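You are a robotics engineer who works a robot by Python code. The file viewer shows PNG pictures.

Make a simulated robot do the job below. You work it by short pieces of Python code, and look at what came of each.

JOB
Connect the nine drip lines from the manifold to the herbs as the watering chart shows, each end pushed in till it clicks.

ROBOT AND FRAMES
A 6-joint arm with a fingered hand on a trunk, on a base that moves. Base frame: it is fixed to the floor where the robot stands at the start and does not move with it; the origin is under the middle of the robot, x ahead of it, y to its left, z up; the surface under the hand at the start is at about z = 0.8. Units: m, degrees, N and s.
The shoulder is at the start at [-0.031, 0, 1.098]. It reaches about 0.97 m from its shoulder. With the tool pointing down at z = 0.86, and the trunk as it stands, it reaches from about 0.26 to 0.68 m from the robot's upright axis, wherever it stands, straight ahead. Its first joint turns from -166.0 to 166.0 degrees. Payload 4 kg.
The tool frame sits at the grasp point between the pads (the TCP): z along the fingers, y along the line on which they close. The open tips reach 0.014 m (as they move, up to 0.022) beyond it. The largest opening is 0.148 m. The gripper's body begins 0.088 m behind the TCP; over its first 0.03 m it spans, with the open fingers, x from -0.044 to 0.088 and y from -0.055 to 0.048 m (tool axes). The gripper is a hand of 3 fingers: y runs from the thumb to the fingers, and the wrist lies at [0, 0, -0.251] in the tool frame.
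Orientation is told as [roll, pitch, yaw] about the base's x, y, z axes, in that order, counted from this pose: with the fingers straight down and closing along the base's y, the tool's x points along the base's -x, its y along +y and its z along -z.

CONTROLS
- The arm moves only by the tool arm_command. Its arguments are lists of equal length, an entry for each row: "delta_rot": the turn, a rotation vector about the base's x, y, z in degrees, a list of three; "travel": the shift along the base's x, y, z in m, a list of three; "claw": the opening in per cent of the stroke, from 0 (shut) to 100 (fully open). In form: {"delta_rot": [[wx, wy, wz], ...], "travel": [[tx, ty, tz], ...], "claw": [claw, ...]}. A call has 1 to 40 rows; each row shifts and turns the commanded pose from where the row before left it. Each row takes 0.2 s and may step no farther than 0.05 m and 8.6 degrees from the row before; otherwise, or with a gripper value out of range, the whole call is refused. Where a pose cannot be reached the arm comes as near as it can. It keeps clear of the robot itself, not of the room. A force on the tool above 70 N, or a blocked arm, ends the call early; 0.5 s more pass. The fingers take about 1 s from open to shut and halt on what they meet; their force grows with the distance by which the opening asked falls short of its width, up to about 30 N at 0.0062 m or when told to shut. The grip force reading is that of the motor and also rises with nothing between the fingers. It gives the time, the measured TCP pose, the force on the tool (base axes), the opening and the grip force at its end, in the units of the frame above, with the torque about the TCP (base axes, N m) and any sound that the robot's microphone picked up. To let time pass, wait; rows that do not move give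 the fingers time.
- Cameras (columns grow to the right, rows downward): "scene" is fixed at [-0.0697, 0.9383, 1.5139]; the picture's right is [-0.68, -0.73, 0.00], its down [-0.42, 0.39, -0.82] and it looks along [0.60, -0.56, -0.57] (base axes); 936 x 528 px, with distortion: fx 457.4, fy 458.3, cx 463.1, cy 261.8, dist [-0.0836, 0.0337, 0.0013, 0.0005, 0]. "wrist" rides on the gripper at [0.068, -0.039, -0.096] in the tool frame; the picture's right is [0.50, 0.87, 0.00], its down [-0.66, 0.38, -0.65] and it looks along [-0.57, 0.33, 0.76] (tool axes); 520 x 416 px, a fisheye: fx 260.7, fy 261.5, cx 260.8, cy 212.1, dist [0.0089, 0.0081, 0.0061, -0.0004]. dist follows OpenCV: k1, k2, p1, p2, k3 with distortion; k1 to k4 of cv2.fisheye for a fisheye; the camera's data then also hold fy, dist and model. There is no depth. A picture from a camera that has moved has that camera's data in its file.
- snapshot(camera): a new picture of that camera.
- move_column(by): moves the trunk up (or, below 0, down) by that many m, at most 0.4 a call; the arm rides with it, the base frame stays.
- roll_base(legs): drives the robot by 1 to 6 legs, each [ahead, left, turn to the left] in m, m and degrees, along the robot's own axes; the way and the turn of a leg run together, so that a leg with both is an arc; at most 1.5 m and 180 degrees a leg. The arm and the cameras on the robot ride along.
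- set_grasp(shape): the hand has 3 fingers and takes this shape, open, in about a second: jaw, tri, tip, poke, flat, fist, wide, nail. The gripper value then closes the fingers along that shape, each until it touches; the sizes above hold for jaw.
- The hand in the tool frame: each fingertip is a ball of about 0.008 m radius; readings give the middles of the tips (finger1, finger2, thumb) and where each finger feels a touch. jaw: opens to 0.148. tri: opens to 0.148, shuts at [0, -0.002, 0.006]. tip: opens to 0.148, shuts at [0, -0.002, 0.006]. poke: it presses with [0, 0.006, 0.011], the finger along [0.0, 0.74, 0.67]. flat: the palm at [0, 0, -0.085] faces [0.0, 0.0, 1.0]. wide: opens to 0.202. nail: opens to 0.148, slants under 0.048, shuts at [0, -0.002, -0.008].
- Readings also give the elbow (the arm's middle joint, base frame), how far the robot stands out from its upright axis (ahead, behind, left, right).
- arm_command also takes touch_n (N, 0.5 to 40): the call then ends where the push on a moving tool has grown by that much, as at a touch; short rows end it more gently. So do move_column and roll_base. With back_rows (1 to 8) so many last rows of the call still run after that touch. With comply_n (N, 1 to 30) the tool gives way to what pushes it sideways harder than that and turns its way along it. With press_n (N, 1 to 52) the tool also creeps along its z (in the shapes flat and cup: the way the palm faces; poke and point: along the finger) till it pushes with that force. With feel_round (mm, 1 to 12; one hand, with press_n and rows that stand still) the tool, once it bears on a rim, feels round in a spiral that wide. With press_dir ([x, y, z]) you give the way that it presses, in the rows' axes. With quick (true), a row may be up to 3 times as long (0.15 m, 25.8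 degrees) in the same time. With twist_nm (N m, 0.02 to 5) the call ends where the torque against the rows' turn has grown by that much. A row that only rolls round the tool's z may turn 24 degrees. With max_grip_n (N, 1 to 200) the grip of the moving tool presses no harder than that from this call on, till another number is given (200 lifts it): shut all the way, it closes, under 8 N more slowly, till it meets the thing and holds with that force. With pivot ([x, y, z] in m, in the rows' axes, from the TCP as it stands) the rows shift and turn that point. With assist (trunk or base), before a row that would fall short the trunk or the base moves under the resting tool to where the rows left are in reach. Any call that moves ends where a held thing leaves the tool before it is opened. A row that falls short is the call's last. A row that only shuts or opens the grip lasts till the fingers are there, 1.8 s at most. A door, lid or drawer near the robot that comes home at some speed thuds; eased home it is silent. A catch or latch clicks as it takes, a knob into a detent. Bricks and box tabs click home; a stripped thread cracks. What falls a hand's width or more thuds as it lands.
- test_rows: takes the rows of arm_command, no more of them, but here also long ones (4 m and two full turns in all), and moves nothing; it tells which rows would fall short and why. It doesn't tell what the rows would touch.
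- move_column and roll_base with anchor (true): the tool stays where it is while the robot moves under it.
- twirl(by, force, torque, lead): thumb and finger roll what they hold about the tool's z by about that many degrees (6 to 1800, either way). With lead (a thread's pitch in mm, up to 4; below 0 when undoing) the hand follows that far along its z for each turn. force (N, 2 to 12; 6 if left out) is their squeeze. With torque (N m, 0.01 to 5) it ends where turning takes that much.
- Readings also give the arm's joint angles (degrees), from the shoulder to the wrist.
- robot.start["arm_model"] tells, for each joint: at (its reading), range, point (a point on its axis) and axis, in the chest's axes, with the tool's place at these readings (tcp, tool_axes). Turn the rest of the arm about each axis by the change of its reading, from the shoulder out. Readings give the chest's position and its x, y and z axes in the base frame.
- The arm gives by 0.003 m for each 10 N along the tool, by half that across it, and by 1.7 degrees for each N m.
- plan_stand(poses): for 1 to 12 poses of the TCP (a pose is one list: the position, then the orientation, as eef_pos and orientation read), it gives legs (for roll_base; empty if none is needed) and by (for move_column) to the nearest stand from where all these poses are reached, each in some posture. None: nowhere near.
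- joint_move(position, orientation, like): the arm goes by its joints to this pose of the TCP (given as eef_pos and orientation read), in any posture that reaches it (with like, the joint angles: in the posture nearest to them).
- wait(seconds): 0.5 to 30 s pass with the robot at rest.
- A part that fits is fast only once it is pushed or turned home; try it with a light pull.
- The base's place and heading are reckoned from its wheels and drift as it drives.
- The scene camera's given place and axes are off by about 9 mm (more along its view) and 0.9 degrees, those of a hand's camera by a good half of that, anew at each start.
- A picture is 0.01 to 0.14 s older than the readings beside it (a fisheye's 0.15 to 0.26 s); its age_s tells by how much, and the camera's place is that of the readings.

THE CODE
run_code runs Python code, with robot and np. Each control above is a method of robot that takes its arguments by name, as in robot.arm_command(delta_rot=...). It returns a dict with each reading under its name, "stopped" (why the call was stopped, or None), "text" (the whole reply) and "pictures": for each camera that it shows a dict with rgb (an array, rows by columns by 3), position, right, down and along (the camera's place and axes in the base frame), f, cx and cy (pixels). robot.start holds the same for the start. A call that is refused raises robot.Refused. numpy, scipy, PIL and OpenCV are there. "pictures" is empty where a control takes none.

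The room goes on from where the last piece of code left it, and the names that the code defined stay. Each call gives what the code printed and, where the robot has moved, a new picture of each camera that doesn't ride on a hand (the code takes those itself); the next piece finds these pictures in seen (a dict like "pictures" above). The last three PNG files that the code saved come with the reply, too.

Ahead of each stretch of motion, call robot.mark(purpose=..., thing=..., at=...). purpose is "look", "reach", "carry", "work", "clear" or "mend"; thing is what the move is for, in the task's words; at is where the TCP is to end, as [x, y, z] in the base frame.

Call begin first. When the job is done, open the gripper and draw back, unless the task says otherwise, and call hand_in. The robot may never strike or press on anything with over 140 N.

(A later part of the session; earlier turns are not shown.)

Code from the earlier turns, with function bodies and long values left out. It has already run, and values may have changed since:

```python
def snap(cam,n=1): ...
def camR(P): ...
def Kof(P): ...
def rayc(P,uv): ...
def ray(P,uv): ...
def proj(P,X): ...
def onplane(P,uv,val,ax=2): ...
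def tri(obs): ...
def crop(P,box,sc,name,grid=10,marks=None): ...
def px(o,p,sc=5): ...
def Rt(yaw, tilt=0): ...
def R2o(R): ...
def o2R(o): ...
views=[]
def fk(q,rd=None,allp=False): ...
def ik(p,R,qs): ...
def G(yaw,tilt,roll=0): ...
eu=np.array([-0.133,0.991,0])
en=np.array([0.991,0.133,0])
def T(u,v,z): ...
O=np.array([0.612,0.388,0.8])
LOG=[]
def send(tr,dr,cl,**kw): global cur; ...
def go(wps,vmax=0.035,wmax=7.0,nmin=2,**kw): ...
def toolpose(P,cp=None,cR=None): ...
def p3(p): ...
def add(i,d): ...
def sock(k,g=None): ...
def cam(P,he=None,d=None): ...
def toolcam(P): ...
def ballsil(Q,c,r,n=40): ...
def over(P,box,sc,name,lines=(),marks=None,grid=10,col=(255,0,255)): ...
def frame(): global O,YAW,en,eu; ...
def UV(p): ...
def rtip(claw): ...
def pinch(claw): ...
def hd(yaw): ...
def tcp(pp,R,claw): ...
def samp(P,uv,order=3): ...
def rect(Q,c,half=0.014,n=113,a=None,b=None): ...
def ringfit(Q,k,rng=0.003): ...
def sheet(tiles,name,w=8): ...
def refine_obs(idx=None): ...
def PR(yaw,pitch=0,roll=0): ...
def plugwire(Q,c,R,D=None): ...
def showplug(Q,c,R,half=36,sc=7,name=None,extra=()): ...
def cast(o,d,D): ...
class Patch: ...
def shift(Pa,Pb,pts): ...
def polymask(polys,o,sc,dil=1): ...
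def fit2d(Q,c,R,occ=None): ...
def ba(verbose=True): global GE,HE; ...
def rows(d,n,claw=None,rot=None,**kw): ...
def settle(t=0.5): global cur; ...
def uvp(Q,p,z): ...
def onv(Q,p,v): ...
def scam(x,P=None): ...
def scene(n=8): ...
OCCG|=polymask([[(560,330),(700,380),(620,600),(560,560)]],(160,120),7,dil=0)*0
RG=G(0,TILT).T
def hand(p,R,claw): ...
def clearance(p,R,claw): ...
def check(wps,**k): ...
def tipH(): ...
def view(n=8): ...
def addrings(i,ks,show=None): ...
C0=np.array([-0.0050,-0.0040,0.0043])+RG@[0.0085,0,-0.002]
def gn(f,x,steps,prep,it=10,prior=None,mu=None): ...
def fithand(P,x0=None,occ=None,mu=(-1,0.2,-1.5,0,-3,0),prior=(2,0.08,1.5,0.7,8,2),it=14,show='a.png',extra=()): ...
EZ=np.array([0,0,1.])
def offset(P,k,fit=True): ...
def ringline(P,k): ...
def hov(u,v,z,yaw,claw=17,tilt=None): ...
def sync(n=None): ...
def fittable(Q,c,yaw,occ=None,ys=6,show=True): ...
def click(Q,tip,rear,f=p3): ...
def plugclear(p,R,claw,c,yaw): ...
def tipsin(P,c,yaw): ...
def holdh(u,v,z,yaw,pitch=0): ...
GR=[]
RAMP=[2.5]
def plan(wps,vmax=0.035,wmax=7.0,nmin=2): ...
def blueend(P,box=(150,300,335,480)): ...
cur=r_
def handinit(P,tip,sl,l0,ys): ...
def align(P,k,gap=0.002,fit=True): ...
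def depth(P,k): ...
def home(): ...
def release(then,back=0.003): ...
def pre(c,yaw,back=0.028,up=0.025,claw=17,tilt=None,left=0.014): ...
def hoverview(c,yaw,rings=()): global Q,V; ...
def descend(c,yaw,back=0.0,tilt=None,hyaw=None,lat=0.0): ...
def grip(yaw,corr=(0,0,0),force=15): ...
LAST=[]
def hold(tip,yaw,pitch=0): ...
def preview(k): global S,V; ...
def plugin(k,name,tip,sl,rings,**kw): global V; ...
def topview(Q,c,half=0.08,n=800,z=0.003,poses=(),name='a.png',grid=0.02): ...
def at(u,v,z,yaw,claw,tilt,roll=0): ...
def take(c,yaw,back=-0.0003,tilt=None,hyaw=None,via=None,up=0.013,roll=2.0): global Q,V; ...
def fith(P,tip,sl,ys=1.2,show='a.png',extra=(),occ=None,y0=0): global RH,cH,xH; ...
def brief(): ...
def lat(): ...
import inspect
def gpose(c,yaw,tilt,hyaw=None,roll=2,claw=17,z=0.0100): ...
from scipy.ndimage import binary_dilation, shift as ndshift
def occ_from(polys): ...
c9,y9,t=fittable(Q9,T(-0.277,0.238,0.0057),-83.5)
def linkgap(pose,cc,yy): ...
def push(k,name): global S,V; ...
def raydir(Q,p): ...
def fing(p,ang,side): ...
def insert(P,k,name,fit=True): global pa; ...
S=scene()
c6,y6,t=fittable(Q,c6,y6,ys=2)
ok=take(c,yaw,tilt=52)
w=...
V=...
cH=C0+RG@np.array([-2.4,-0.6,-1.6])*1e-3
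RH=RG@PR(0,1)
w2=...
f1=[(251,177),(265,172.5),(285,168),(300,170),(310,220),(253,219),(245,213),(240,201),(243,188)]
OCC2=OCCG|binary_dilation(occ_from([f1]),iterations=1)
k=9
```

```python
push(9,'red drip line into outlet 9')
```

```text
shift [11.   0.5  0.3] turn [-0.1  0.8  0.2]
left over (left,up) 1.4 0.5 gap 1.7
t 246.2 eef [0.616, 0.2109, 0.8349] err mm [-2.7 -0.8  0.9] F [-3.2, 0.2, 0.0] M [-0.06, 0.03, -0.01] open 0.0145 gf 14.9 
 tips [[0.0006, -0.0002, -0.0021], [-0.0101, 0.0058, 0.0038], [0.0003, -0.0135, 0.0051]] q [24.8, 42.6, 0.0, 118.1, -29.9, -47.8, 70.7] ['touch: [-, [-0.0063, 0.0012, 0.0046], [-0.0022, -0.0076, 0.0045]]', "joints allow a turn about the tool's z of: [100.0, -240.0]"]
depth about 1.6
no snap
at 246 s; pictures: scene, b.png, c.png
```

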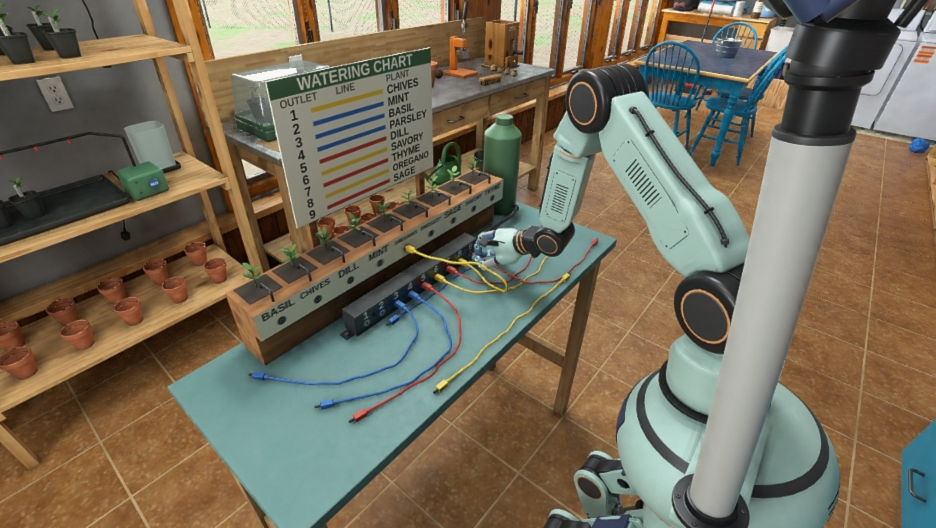

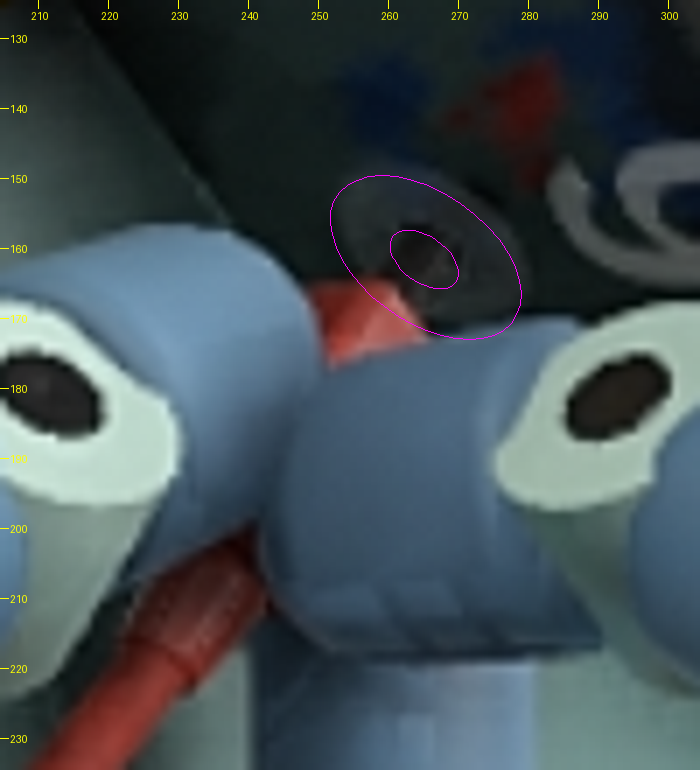

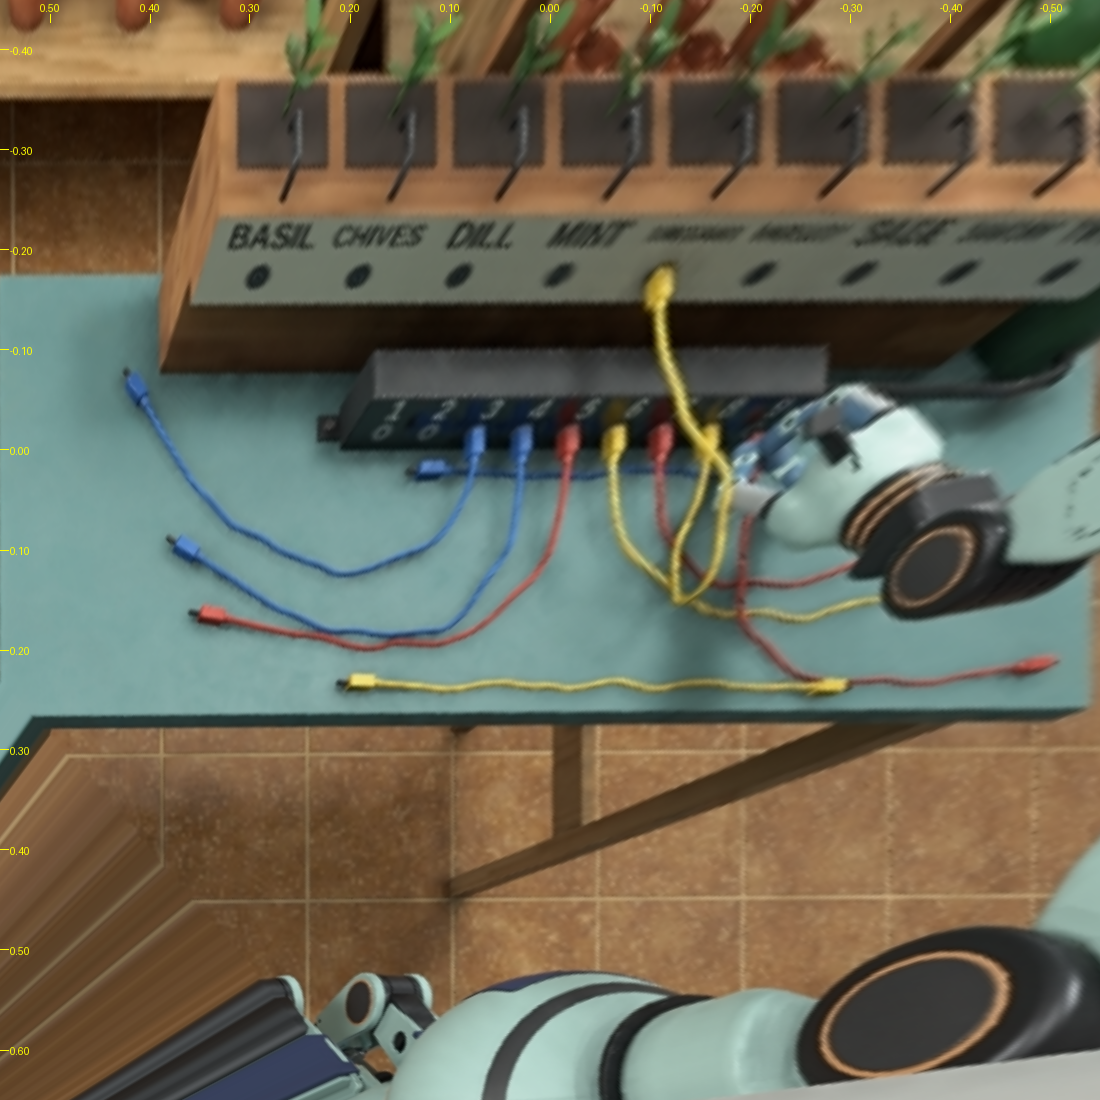

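```python
src=inspect.getsource(insert).replace("L=gap+0.0049","L=0.0084")
exec(src)
def push(k,name):
    global V,S
    n0=len(LOG); dep=insert(V,k,name)
    if dep>0.0024 or (dep>0.0012 and not cur['stopped']): home()
    ok=any('snap' in t or 'click' in t for t in LOG[n0:]); print('SNAP' if ok else 'no snap')
    V=view(2); over(V,(205,125,305,235),7,'b.png',ringline(V,k))
    S=scene(); topview(S,T(0,0.1,0),0.55,1100,0.003,[],name='c.png',grid=0.1); return ok
n0=len(LOG); home(); print('SNAP' if any('snap' in t or 'click' in t for t in LOG[n0:]) else 'no snap')
V=view(2); over(V,(205,125,305,235),7,'b.png',ringline(V,k))
```

```text
t 248.7 eef [0.6265, 0.212, 0.8351] err mm [-5.8 -1.2  1.1] F [-12.4, -0.9, 3.2] M [-0.04, 0.06, -0.03] open 0.0153 gf 14.7 
 tips [[0.0016, 0.0004, -0.0006], [-0.0101, 0.0058, 0.0038], [0.0002, -0.0132, 0.0036]] q [24.2, 43.1, 0.0, 116.1, -29.8, -46.1, 71.5] ['touch: [[-0.0038, 0.0, 0.0064], [-0.008, 0.002, 0.0053], [-0.002, -0.0087, 0.0048]]', "joints allow a turn about the tool's z of: [100.0, -240.0]", 'heard: snap']
depth about 12.1
SNAP
at 249 s; pictures: scene, b.png
```

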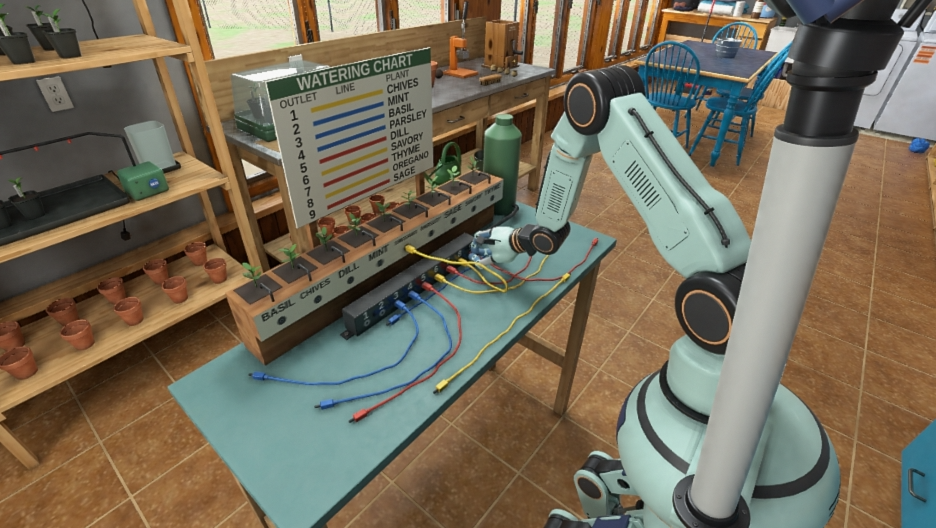

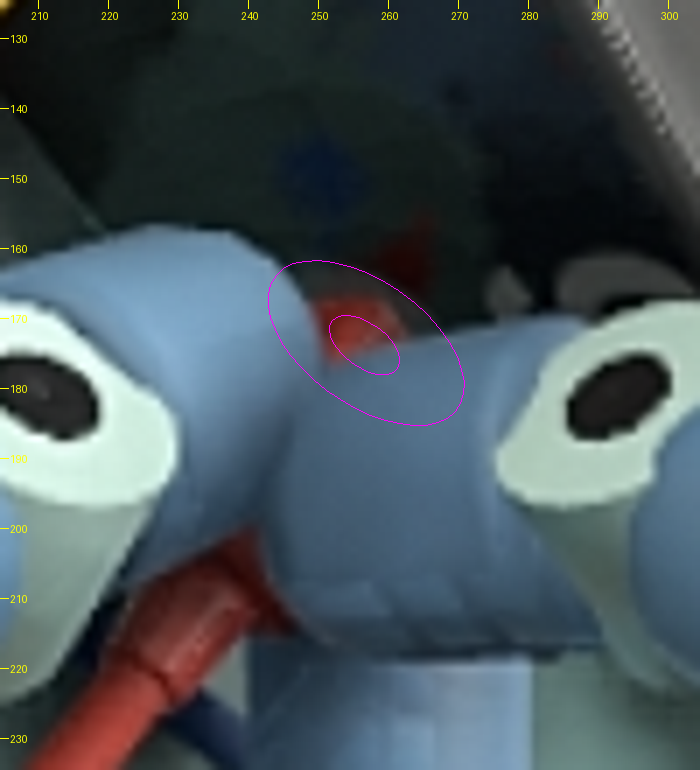

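```python
c=T(0.367,0.098,0.0057); yaw=68
pp=pre(c,yaw,tilt=50)
robot.mark(purpose='reach',thing='free end of the blue line from outlet 4',at=pp[0].tolist())
RAMP[0]=3
if release([hov(-0.175,0.05,0.10,8,tilt=52),hov(-0.08,0.06,0.17,20,tilt=50),hov(0.1,0.085,0.16,42,tilt=50),hov(0.27,0.12,0.08,62,tilt=50),pp]):
    c,yaw=hoverview(c,yaw)
S=scene(); topview(S,T(0,0.1,0),0.55,1100,0.003,[],name='c.png',grid=0.1)
```

```text
rows 20 ok True min [-23.  15.   0. 115. -59. -57.  68.] max [ 26.  43.   0. 129. -28. -30.  95.] step 9.0 {'manifold': 12}
t 254.1 eef [0.4582, 0.7217, 0.8444] err mm [-1.3 -0.4 -0.9] F [-0.2, -0.6, -0.3] M [0.0, 0.01, -0.02] open 0.0258 gf 0.0 
 tips [[0.0176, 0.0101, 0.0057], [-0.018, 0.0098, 0.0053], [0.0004, -0.0199, 0.0054]] q [-23.3, 39.3, 0.0, 115.3, -47.6, -34.6, 73.5] ["joints allow a turn about the tool's z of: [100.0, -240.0]"]
t 254.6 eef [0.4583, 0.7215, 0.8445] err mm [-1.2 -0.6 -0.8] F [0.1, -0.1, 0.4] M [0.01, 0.02, -0.02] open 0.0258 gf 0.2 
 tips [[0.0176, 0.0101, 0.0057], [-0.018, 0.0098, 0.0053], [0.0004, -0.0199, 0.0054]] q [-23.3, 39.2, 0.0, 115.4, -47.6, -34.6, 73.5] ['mean force: [0.22, 0.18, -0.66]']
plug uv [0.3655 0.0988 0.0057] yaw 63.8 dx [-0.62 -1.63 -4.19] rms 0.5
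at 255 s; pictures: scene, a.png, b.png, c.png
```

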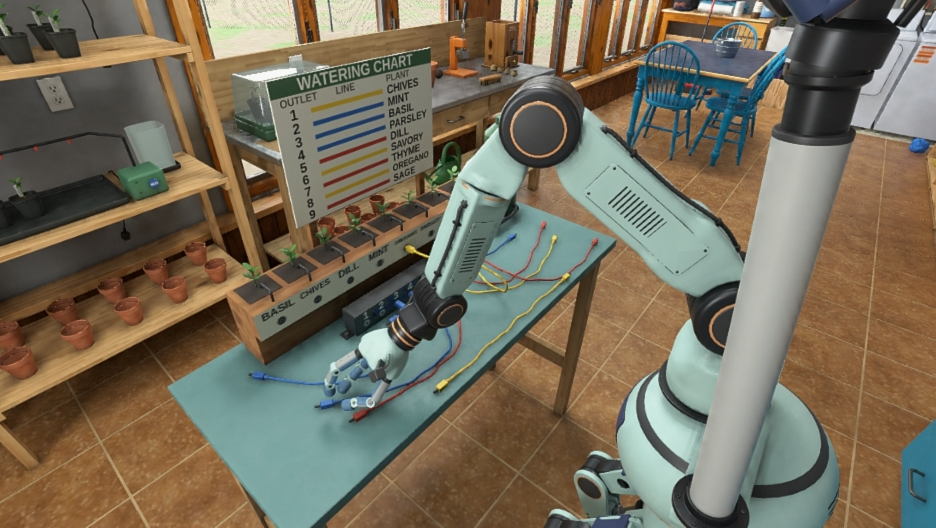

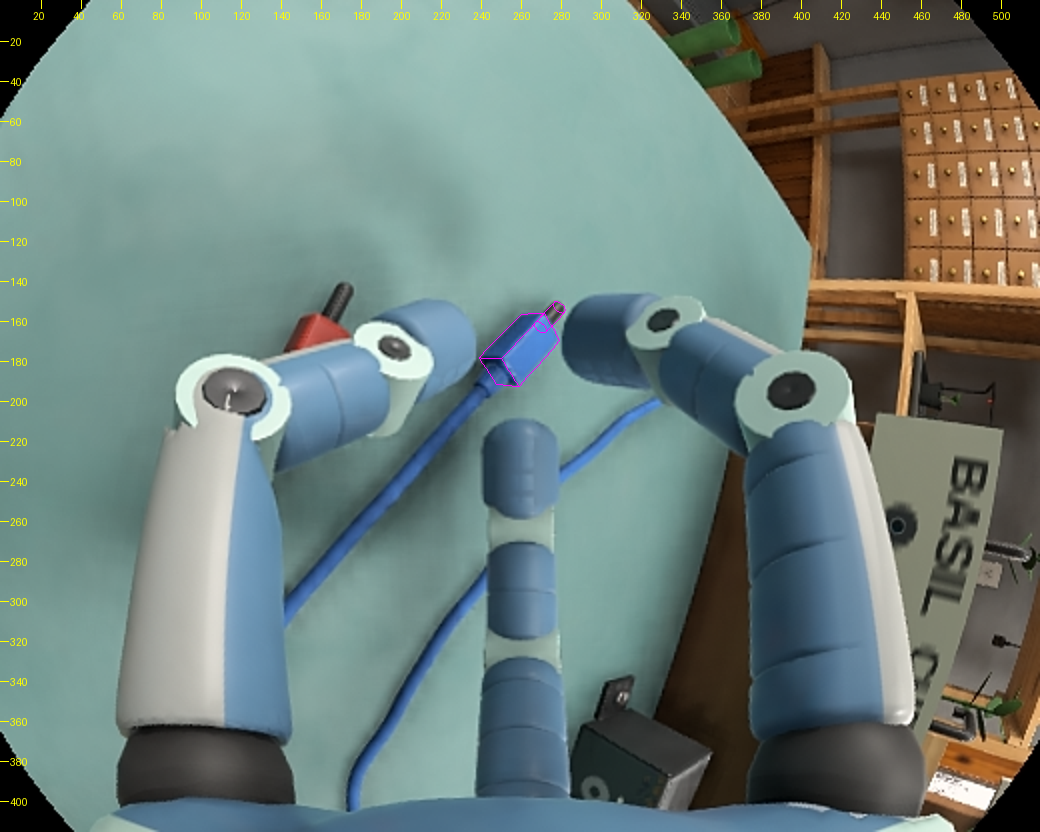

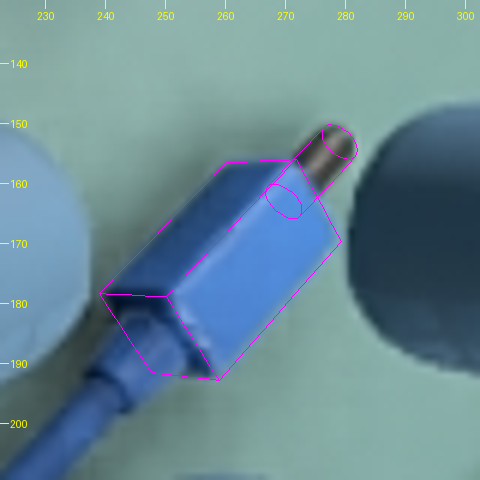

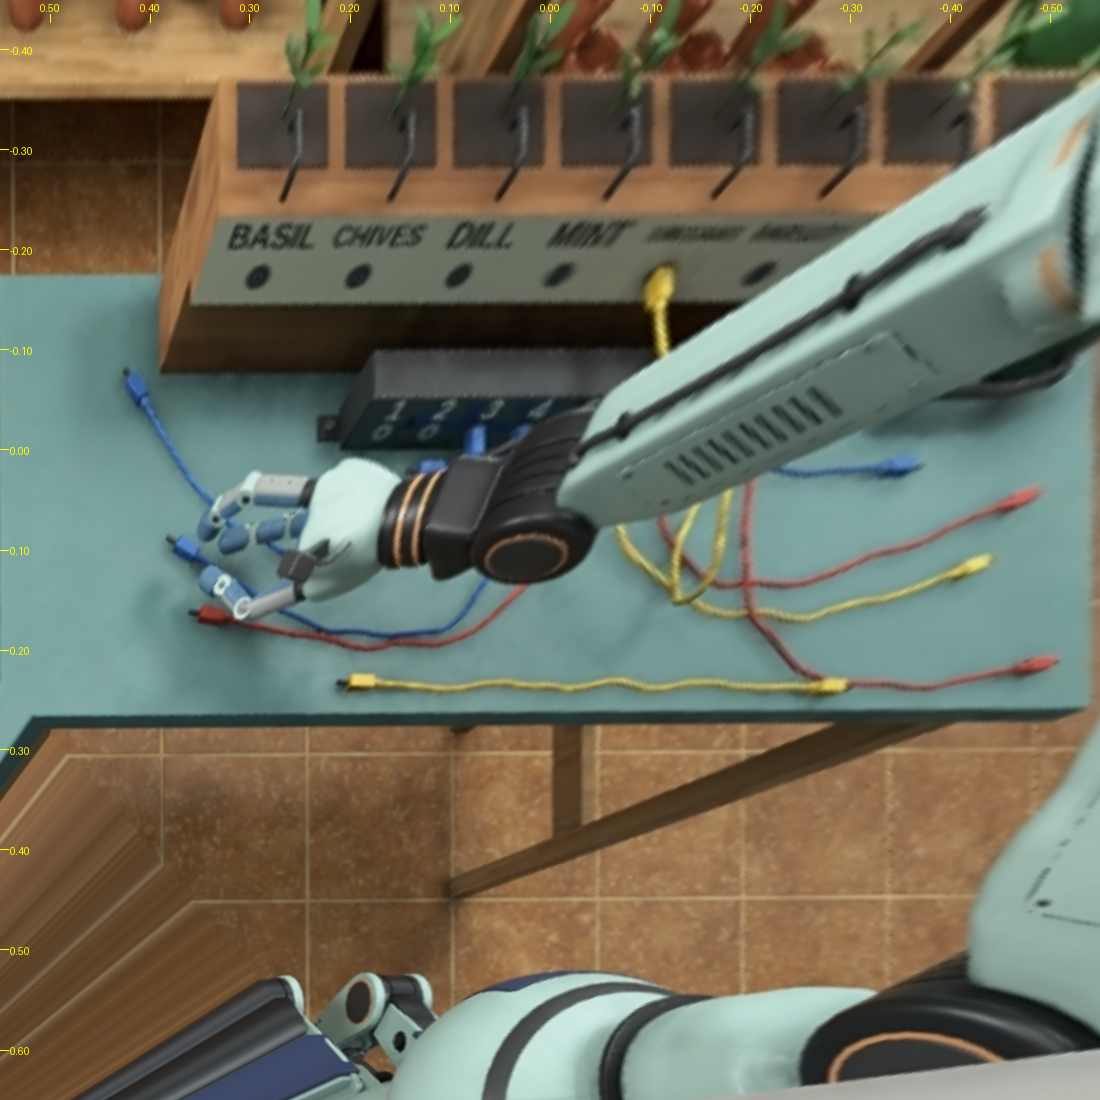

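```python
def hand(p,R,claw):
    r=rtip(claw) if claw>11 else 0.0135; S_=[]
    for a in (30,150,270):
        e=np.array([np.cos(np.radians(a)),np.sin(np.radians(a)),0]); r_=r-(0.006 if (a==30 and claw<=11) else 0); z_=-0.003 if (a==30 and claw<=11) else 0
        for rr,z,s in ((r_,.0055+z_,.0093),(r_+.0135,-.011+z_*.4,.0105),((r_+.0135+.041+r_*.5)/2,-.026,.010),(.041+r_*.5,-.042,.012),(.04,-.093,.012)): S_.append((e*rr+[0,0,z],s))
    S_+=[(np.array([0,0,-.118]),.046),(np.array([0,0,-.17]),.04),(np.array([0,0,-.21]),.045),(np.array([0,0,-.251]),.055),(np.array([.069,-.039,-.102]),.019)]
    X=np.array([s[0] for s in S_])@R.T+p-O; return np.c_[X@eu,-X@en,X[:,2]],np.array([s[1] for s in S_])
print('old case',linkgap(gpose(T(-0.3111,0.2015,0.0057),-82.4,46,-91.4),c9,y9))
for tl in (48,52): print(tl,linkgap(gpose(c,yaw,tl),c6,y6),clearance(*gpose(c,yaw,tl))['table'],clearance(*gpose(c,yaw,tl,claw=0,z=0.008))['table'])
```

```text
old case [42.2 -4.8 42.2]
48 [65.8 60.7  5.4] 0.004846060703182562 0.0006995344386615063
52 [65.  60.7  2.8] 0.003634968863130703 -0.0006527927275024516
at 255 s; pictures: none, as the robot has not moved
```

```python
RAMP[0]=2.5
ok=take(c,yaw,tilt=48); print(ok,LAST)
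```

```text
rows 5 ok True min [-25.  39.   0. 109. -49. -35.  74.] max [-23.  43.   0. 116. -46. -30.  79.] step 3.0 {'table': 5}
t 256.3 eef [0.4843, 0.7409, 0.8221] err mm [ 1.6 -0.9  0.7] F [-0.2, 0.5, -0.6] M [0.01, -0.01, 0.03] open 0.0258 gf 0.0 
 tips [[0.0176, 0.0101, 0.0057], [-0.018, 0.0098, 0.0053], [0.0004, -0.0199, 0.0054]] q [-24.5, 43.6, 0.0, 108.1, -47.2, -30.2, 79.1] ['mean force: [0.26, -0.27, -0.56]']
plug uv [0.3642 0.0986 0.0057] yaw 65.1 dx [ 0.3  -1.21  1.3 ] rms 0.53
tips in plug frame [[13.9, -2.3, 28.2], [-7.4, -18.7, 4.8], [-6.0, 16.1, 6.7]] mid [-6.7 -1.3  5.8]
t 257.9 eef [0.4832, 0.7431, 0.8194] err mm [1.4 0.3 1.4] F [-0.4, -0.4, -0.1] M [-0.02, 0.0, 0.02] open 0.0144 gf 7.7 
 tips [[0.0037, 0.0021, 0.0053], [-0.0152, 0.0084, 0.0053], [-0.0008, -0.0164, 0.0062]] q [-24.8, 43.9, 0.0, 108.0, -46.6, -30.2, 78.6] ['mean force: [-0.19, 0.01, 0.52]', "joints allow a turn about the tool's z of: [90.0, -250.0]"]
tips in grip frame [[-2.0, -0.9, 10.4], [-9.0, -15.8, -0.8], [-8.2, 12.8, -1.2]] side tips height difference 0.4
Traceback (most recent call last):
  File "code116", line 2, in <module>
    ok=take(c,yaw,tilt=48); print(ok,LAST)
  File "code59", line 13, in take
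    GR.clear(); grip(y2,corr); GR.append((cur['fingertips'],cur['touch'])); V=view(4); crop(V,(200,130,300,230),8,'b.png',10); return True
                                                            ~~~^^^^^^^^^
KeyError: 'touch'
at 258 s; pictures: scene, c.png
```

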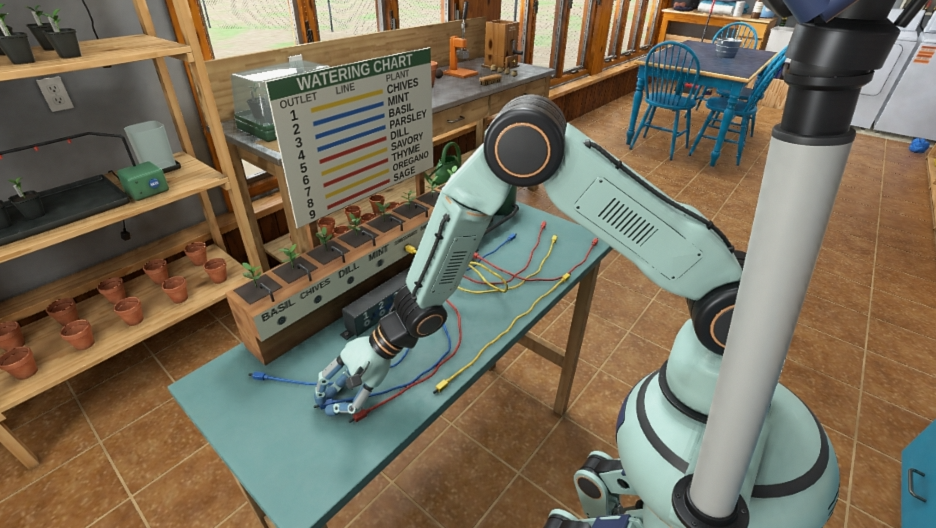

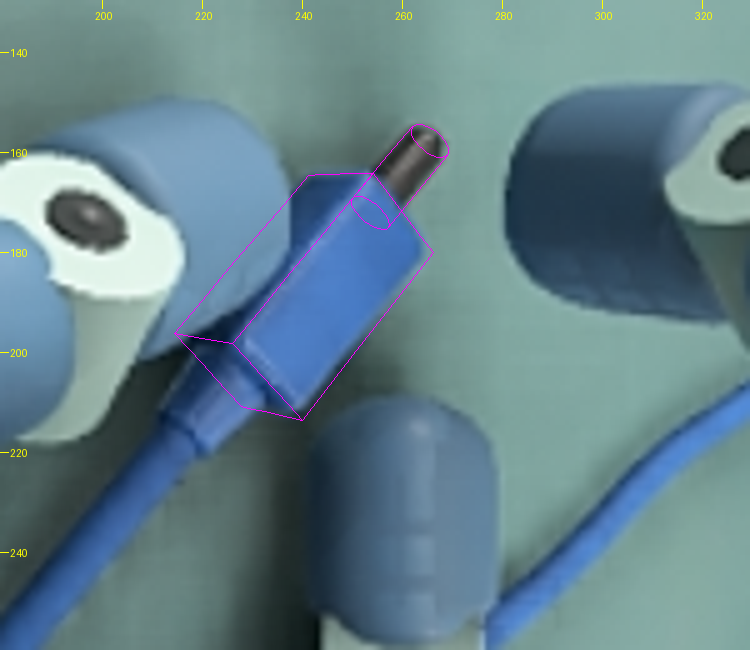

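```python
V=view(4); crop(V,(200,130,300,230),8,'b.png',10)
r=robot.snapshot(camera='wrist'); print(r['text'][:1500])
```

```text
taken
at 258 s; pictures: b.png
```

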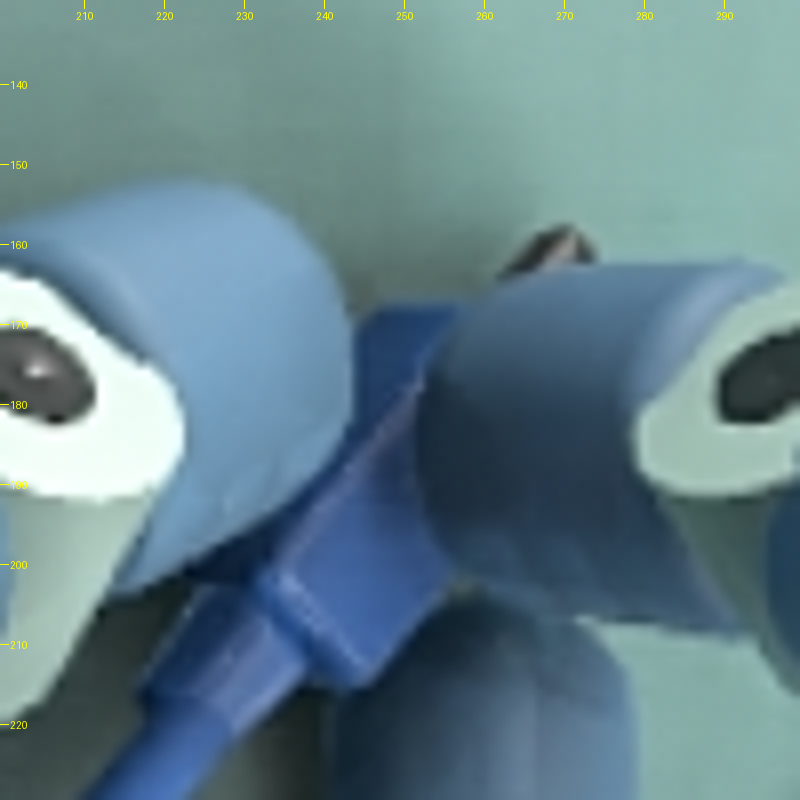

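```python
robot.mark(purpose='mend',thing='free end of the blue line from outlet 4',at=(np.array(cur['eef_pos'])-EZ*0.0013).tolist())
send([[0,0,-0.0005],[0,0,-0.0009],[0,0,0],[0,0,0],[0,0,0]],np.zeros((5,3)),[13,0,0,0,0],max_grip_n=15); brief()
print(((np.array(cur['fingertips'])-C0)@RG*1e3).round(1))
GR[:]=[(cur['fingertips'],cur.get('touch'))]; V=view(4); crop(V,(200,130,300,230),8,'b.png',10)
```

```text
t 259.7 eef [0.4832, 0.7432, 0.8193] err mm [1.4 0.4 2.7] F [0.5, 1.5, 4.3] M [0.06, -0.07, 0.02] open 0.0117 gf 14.8 
 tips [[0.0033, 0.0023, 0.0033], [-0.0107, 0.0081, 0.0054], [0.0004, -0.0124, 0.0051]] q [-24.8, 44.1, 0.0, 107.9, -46.4, -30.5, 78.3] ['mean force: [0.06, 0.87, 2.24]', 'touch: [[-0.0014, 0.0027, 0.0105], [-0.0082, 0.0035, 0.0057], [-0.002, -0.0078, 0.004]]', "joints allow a turn about the tool's z of: [90.0, -250.0]"]
[[ -3.9  -1.3  11.3]
 [ -7.  -13.3   2.4]
 [ -7.6  10.    2. ]]
at 260 s; pictures: scene, b.png
```

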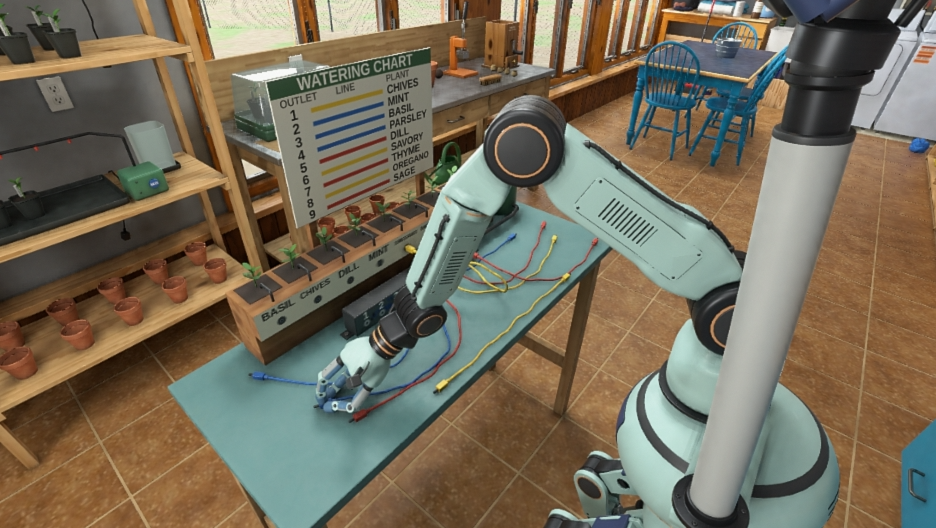

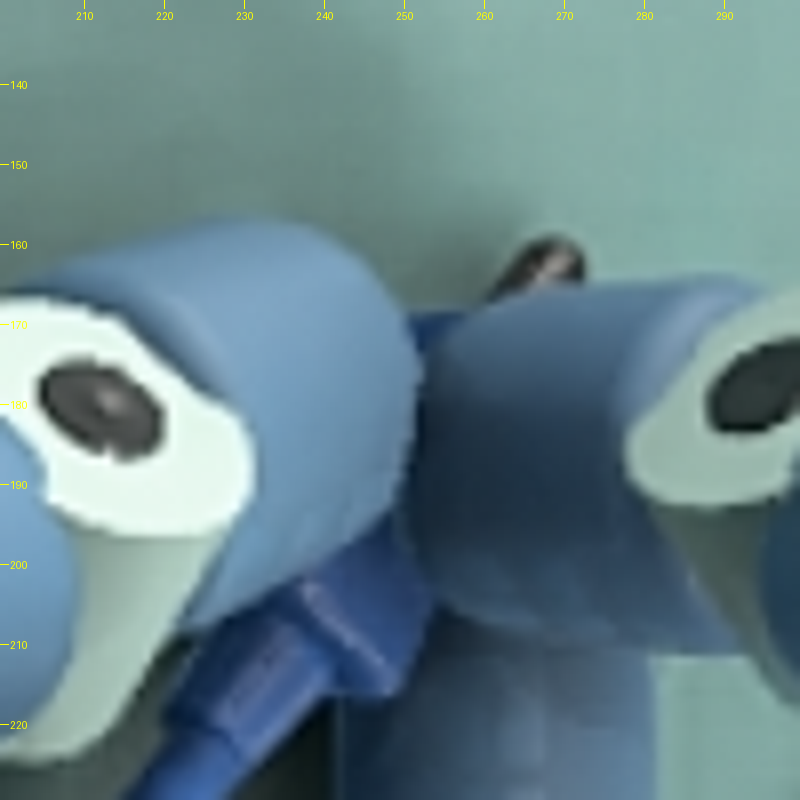

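```python
f1=[(250,176),(260,166),(275,163),(300,162),(310,215),(262,212),(252,205),(248,195)]
OC=OCCG|binary_dilation(occ_from([f1]),iterations=1)
fith(V,(268,163),(224.5,222),ys=3,occ=OC)
Q=cam(V); cw=Q['tp2']+Q['tR2']@cH; a=Q['tR2']@RH[:,0]
print('  world',UV(cw).round(4),'yaw',round(np.degrees(np.arctan2(a[1],a[0])),1),'pitch',round(np.degrees(np.arcsin(a[2])),1))
print('touch in plug frame',((np.array(cur['touch'])-cH)@RH*1e3).round(1)); print('tips',((np.array(cur['fingertips'])-cH)@RH*1e3).round(1))
print('world tips z',[round((Q['tp2']+Q['tR2']@np.array(t))[2],4) for t in cur['fingertips']],[round((Q['tp2']+Q['tR2']@np.array(t))[2],4) for t in cur['touch']])
```

```text
lat -1.66 init [-3.4 -1.7 -2.8 -1.   3.2  0. ] inhand [-3.41 -1.66 -2.82 -0.66  3.61 -0.81] rms 0.65 tip [19.34 -1.98 -1.39] px [[268.3 162.3]]
  world [0.3657 0.0974 0.006 ] yaw 63.6 pitch -6.1
touch in plug frame [[ 4.1 -2.3  6.7]
 [-3.  -6.5  5. ]
 [-4.7  6.4  6. ]]
tips [[  0.4   0.2  14.1]
 [ -3.1 -11.7   5.2]
 [ -4.   11.6   5.2]]
world tips z [np.float64(0.82), np.float64(0.8113), np.float64(0.8118)] [np.float64(0.8122), np.float64(0.8112), np.float64(0.8125)]
at 260 s; pictures: a.png
```

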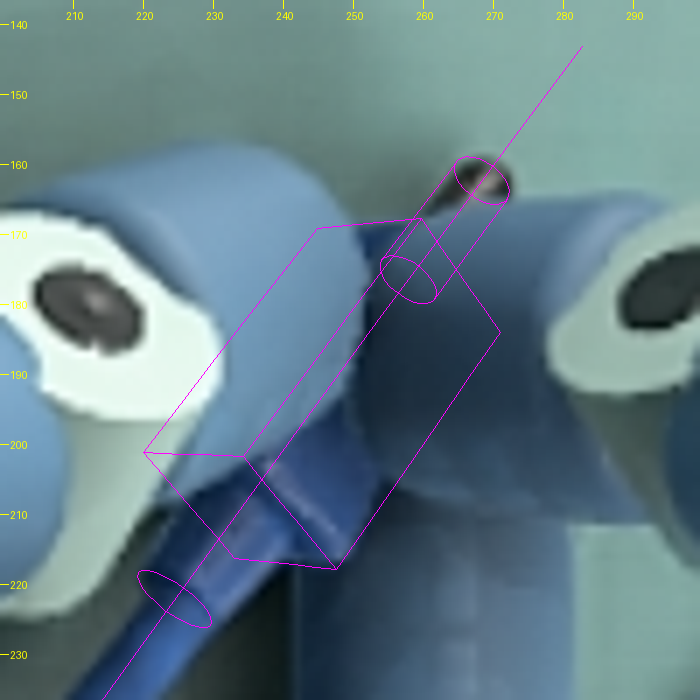

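```python
yaw=64; hdv=hd(yaw)
send([EZ*0.0015,EZ*0.0012-hdv*0.0012,np.zeros(3)],np.zeros((3,3)),[13,17,17]); brief(); settle(); V=view(); Q=cam(V)
c2,y2,t=fittable(Q,T(0.3657,0.0974,0.0057),yaw); m=tipsin(V,c2,y2)[1:].mean(0)
over(V,(180,130,330,260),5,'c.png',plugwire(Q,c2,PR(y2)),grid=20)
corr=np.array([-6.2-m[0],-m[1],np.clip(3.0-m[2],-2.5,0.7)]); print(corr)
if np.abs(corr).max()<3.5:
    GR.clear(); grip(y2,corr); GR.append((cur['fingertips'],cur.get('touch'))); V=view(4); crop(V,(200,130,300,230),8,'b.png',10)
```

```text
t 260.8 eef [0.4832, 0.7415, 0.8211] err mm [ 1.9 -0.2  1.8] F [0.6, 0.4, -1.0] M [0.01, 0.01, 0.02] open 0.0255 gf 0.1 
 tips [[0.0163, 0.008, 0.0059], [-0.0181, 0.0115, 0.0063], [0.0006, -0.0207, 0.0051]] q [-24.8, 43.8, 0.0, 108.1, -46.7, -30.2, 78.6] ["joints allow a turn about the tool's z of: [90.0, -250.0]"]
t 261.3 eef [0.4832, 0.7416, 0.8212] err mm [ 1.9 -0.1  1.9] F [0.7, -0.5, -0.4] M [-0.02, 0.0, -0.02] open 0.0257 gf 0.2 
 tips [[0.0177, 0.0097, 0.0056], [-0.0181, 0.0115, 0.0063], [0.0006, -0.0207, 0.0051]] q [-24.8, 43.8, 0.0, 108.1, -46.7, -30.2, 78.7] ['mean force: [-0.11, 0.0, 0.13]']
plug uv [0.3644 0.0975 0.0057] yaw 62.5 dx [ 0.03 -1.31 -1.47] rms 0.57
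tips in plug frame [[13.8, 1.4, 26.1], [-5.2, -17.7, 2.6], [-7.1, 19.4, 4.8]] mid [-6.2  0.8  3.7]
[-0.0311 -0.834  -0.7049]
t 262.9 eef [0.4836, 0.741, 0.8177] err mm [ 1.6 -0.3  1. ] F [0.6, 0.2, 0.3] M [0.02, 0.0, 0.03] open 0.0174 gf 6.9 
 tips [[0.0062, 0.0038, 0.0007], [-0.0112, 0.0061, 0.0039], [-0.0001, -0.0139, 0.0039]] q [-24.6, 44.2, 0.0, 107.9, -46.7, -30.4, 78.5] ['mean force: [-0.09, -0.12, 0.08]', 'touch: [-, [-0.0085, 0.0028, 0.004], [-0.0031, -0.0083, 0.0034]]', "joints allow a turn about the tool's z of: [90.0, -250.0]"]
tips in grip frame [[-4.3, -1.2, 15.4], [-9.0, -11.8, 1.9], [-9.2, 11.0, 1.6]] side tips height difference 0.3
at 263 s; pictures: scene, c.png, b.png
```

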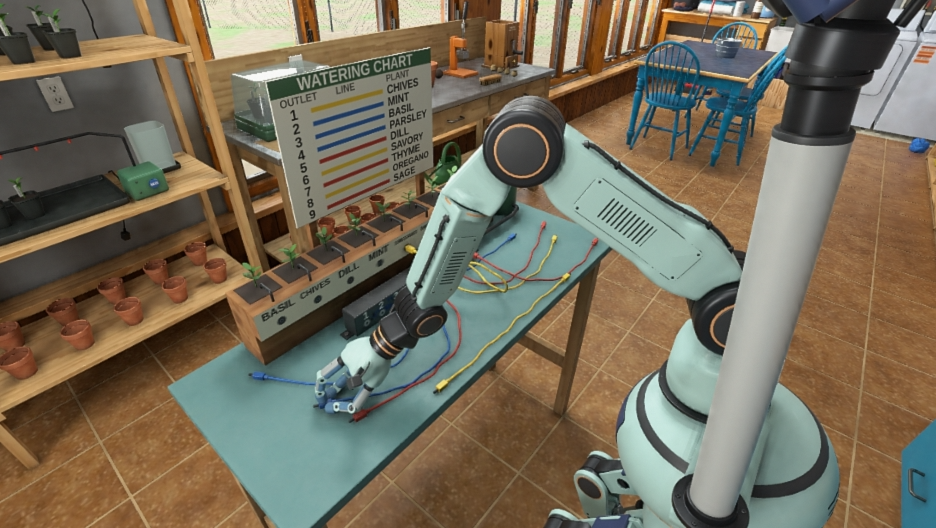

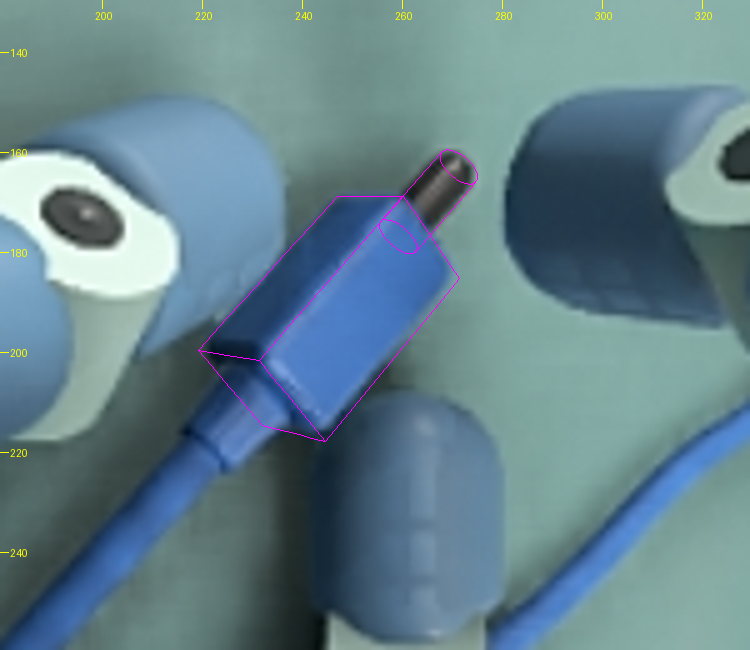

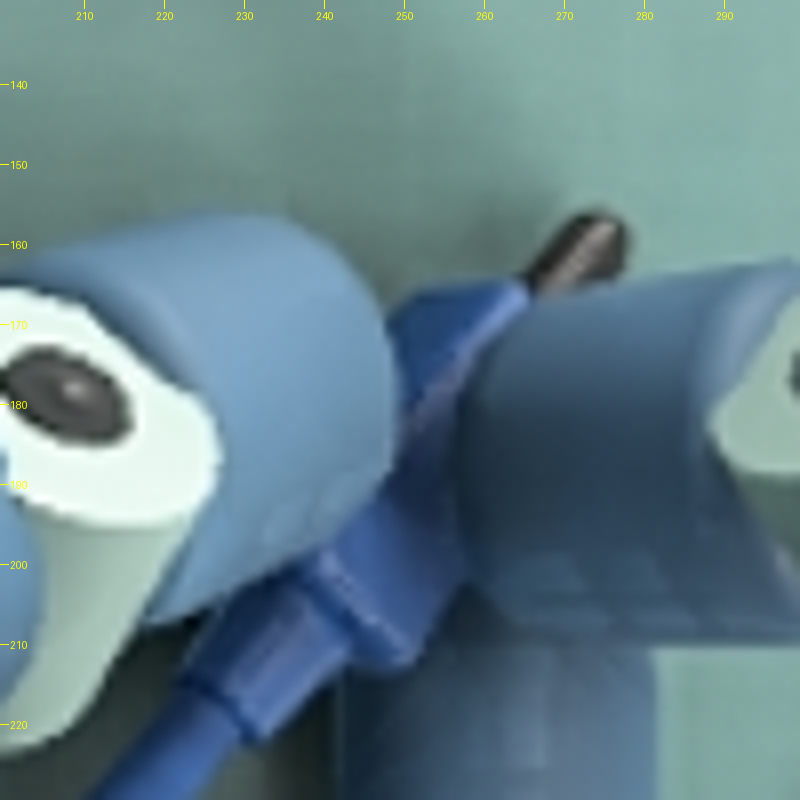

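```python
fith(V,(274,160),(226.7,218),ys=3); sync()
print('tips',((np.array(cur['fingertips'])-cH)@RH*1e3).round(1))
k='PARSLEY'
cH=C0+RG@np.array([-2.4,-0.6,-1.4])*1e-3; RH=RG@PR(0,4)
w=[holdh(0.357,0.10,0.04,62,-4),holdh(0.30,0.10,0.16,52,8),holdh(0.18,0.09,0.28,35,17),holdh(0.03,0.06,0.31,15,15),holdh(-0.068,0.028,0.225,8,7),holdh(-0.085,-0.004,0.137,6.5,-2),hold(sock(k)-0.014*en,YAW)]
RAMP[0]=3.5
if check(w):
    robot.mark(purpose='carry',thing='blue line from outlet 4 to the parsley',at=w[-1][0].tolist())
    go(w); RAMP[0]=2.5; GR.append((cur['fingertips'],cur.get('touch'))); preview(k); GR.append((cur['fingertips'],cur.get('touch')))
```

```text
lat -1.13 init [-1.6 -1.1 -0.9 -1.6  7.   0. ] inhand [-1.7  -1.13 -0.45 -0.99  8.78 -1.94] rms 0.64 tip [20.83 -1.63  3.03] px [[275.4 159.2]]
tips [[ -0.2  -0.5  16.1]
 [ -6.7 -10.8   3.1]
 [ -7.3  12.    3.6]]
rows 23 ok True min [-24.  -1.   0. 108. -47. -50.  65.] max [ 13.  44.   0. 141. -14. -31.  78.] step 5.0 {'planter': 27, 'table': 4}
t 267.9 eef [0.6424, 0.309, 0.9214] err mm [-0.1 -0.7  1.7] F [-0.7, -0.6, -1.0] M [0.02, -0.03, -0.01] open 0.0161 gf 10.8 
 tips [[0.0028, 0.0019, -0.0004], [-0.0101, 0.0066, 0.004], [-0.0001, -0.0129, 0.0042]] q [11.5, 29.0, 0.0, 119.2, -17.2, -31.9, 70.5] ['touch: [[-0.0019, 0.0024, 0.0057], [-0.0086, 0.0032, 0.0047], [-0.0029, -0.0087, 0.003]]', "joints allow a turn about the tool's z of: [100.0, -240.0]"]
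t 268.4 eef [0.6421, 0.3091, 0.9218] err mm [-0.4 -0.6  2.1] F [-0.5, 0.6, -0.3] M [0.0, -0.02, -0.01] open 0.0164 gf 6.8 
 tips [[0.0051, 0.0038, 0.0017], [-0.0112, 0.0075, 0.0042], [-0.0001, -0.0129, 0.0042]] q [11.4, 28.9, 0.0, 119.3, -17.2, -31.9, 70.5] ['mean force: [-0.02, -0.17, -0.02]', 'touch: [-, [-0.0082, 0.0017, 0.0037], [-0.0025, -0.0073, 0.0028]]']
at 268 s; pictures: scene, b.png, a.png
```

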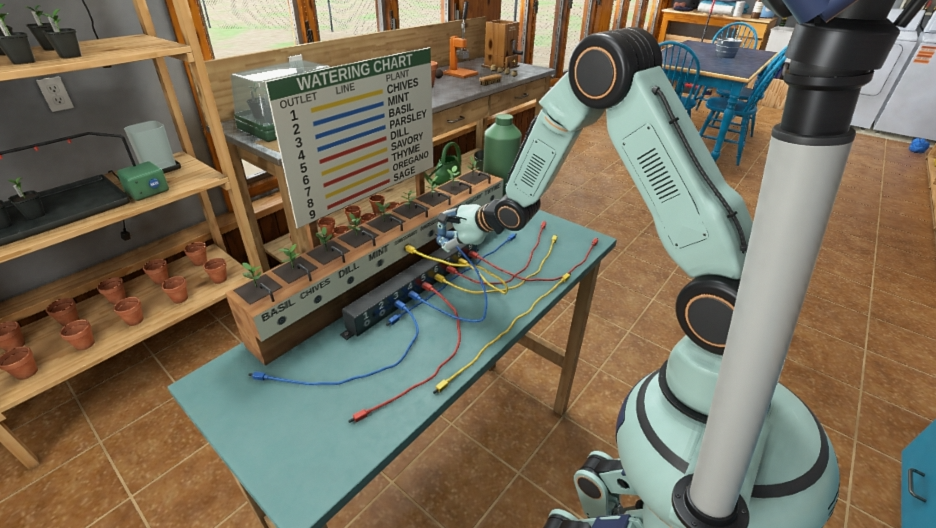

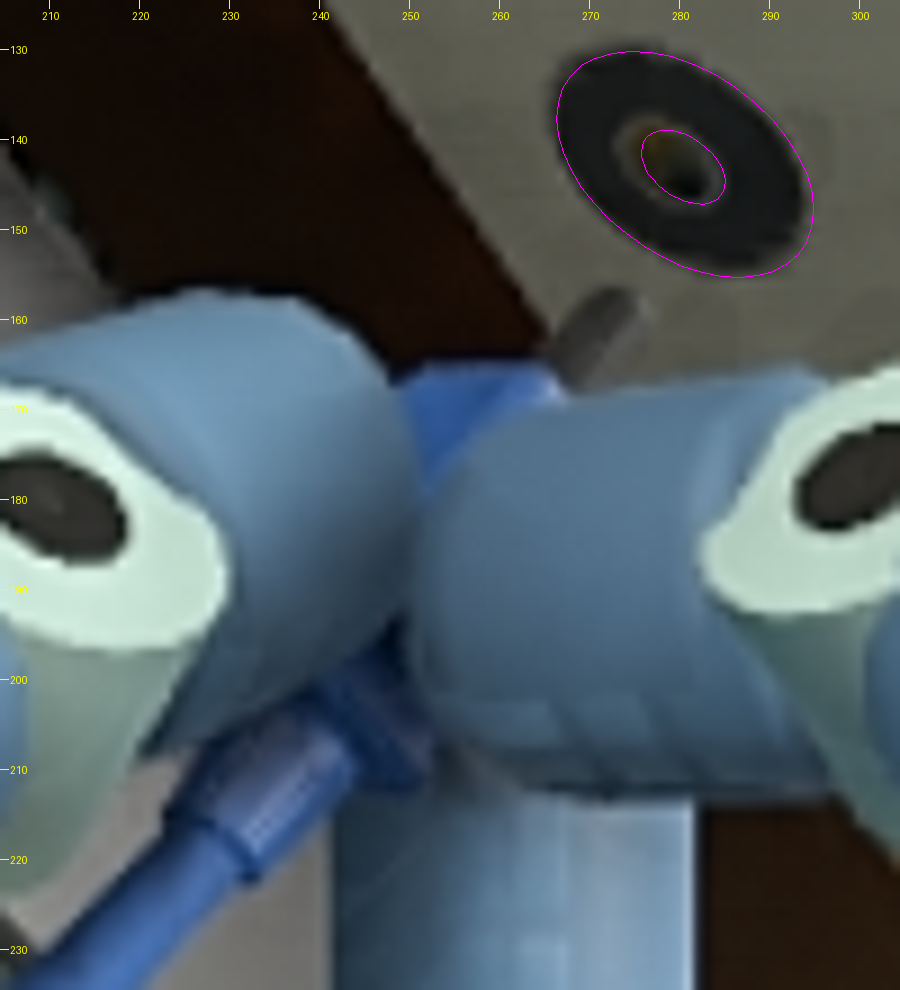

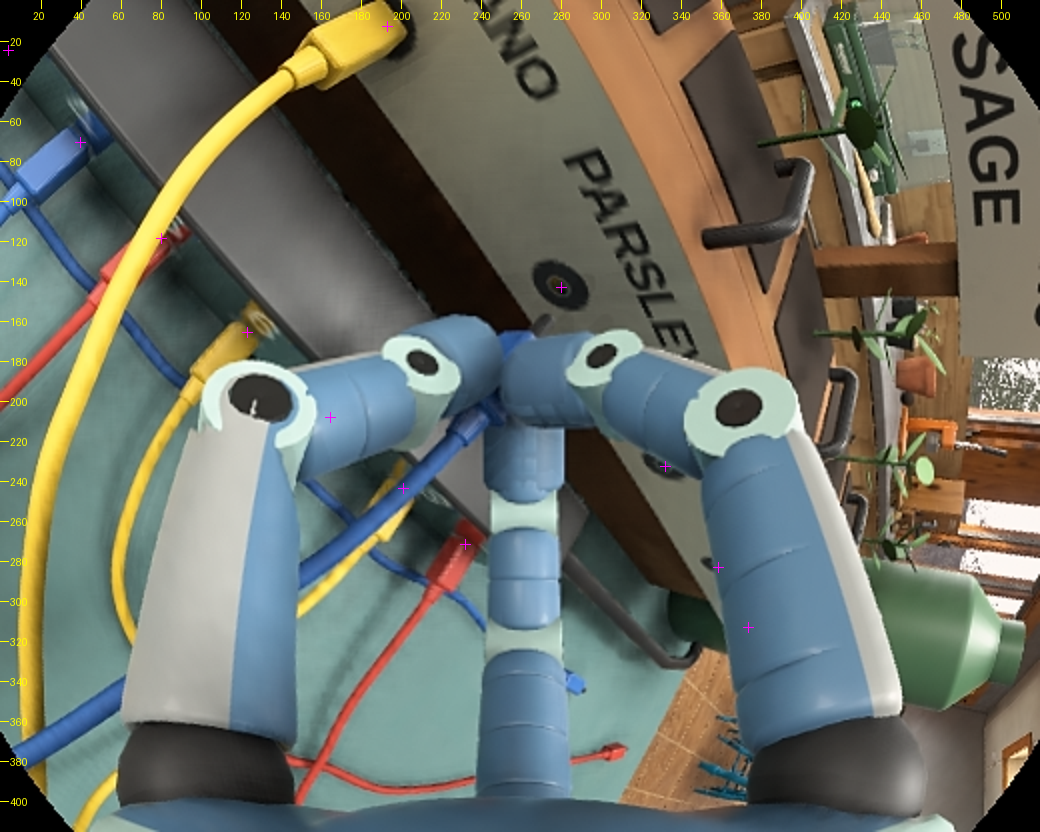

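```python
addrings(len(views)-1,['PARSLEY']); ba(False)
for ys in (1.2,6,2.5):
    fith(V,(272.5,160.5),(227.8,218.5),ys=ys,extra=ringline(V,k),show='a.png' if ys==2.5 else None); offset(V,k)
```

```text
PARSLEY [ 0.36 -0.41]; 
lat -1.27 init [-1.7 -1.3 -1.  -1.4  4.5  0. ] inhand [-1.71 -1.27 -0.41 -0.19  7.2   1.38] rms 0.39 tip [20.91 -1.37  2.45] px [[274.4 158.8]]
socket PARSLEY - tip (in,left,up) mm [13.27  1.15 -3.75] ring res [-0.    0.01 -0.01] plug yaw -0.3 pitch 3.2
lat -1.27 init [-1.7 -1.3 -1.  -1.8  4.2  0. ] inhand [-1.43 -1.27 -0.72 -1.21  5.74  1.18] rms 0.36 tip [21.25 -1.9   1.56] px [[273.9 159.3]]
socket PARSLEY - tip (in,left,up) mm [12.99  1.67 -2.84] ring res [-0.    0.01 -0.01] plug yaw -1.3 pitch 1.8
lat -1.27 init [-1.7 -1.3 -1.  -1.7  4.2  0. ] inhand [-1.54 -1.27 -0.59 -0.84  6.04  1.11] rms 0.37 tip [21.13 -1.71  1.81] px [[274.  159.1]]
socket PARSLEY - tip (in,left,up) mm [13.09  1.48 -3.1 ] ring res [-0.    0.01 -0.01] plug yaw -1.0 pitch 2.1
at 268 s; pictures: a.png
```

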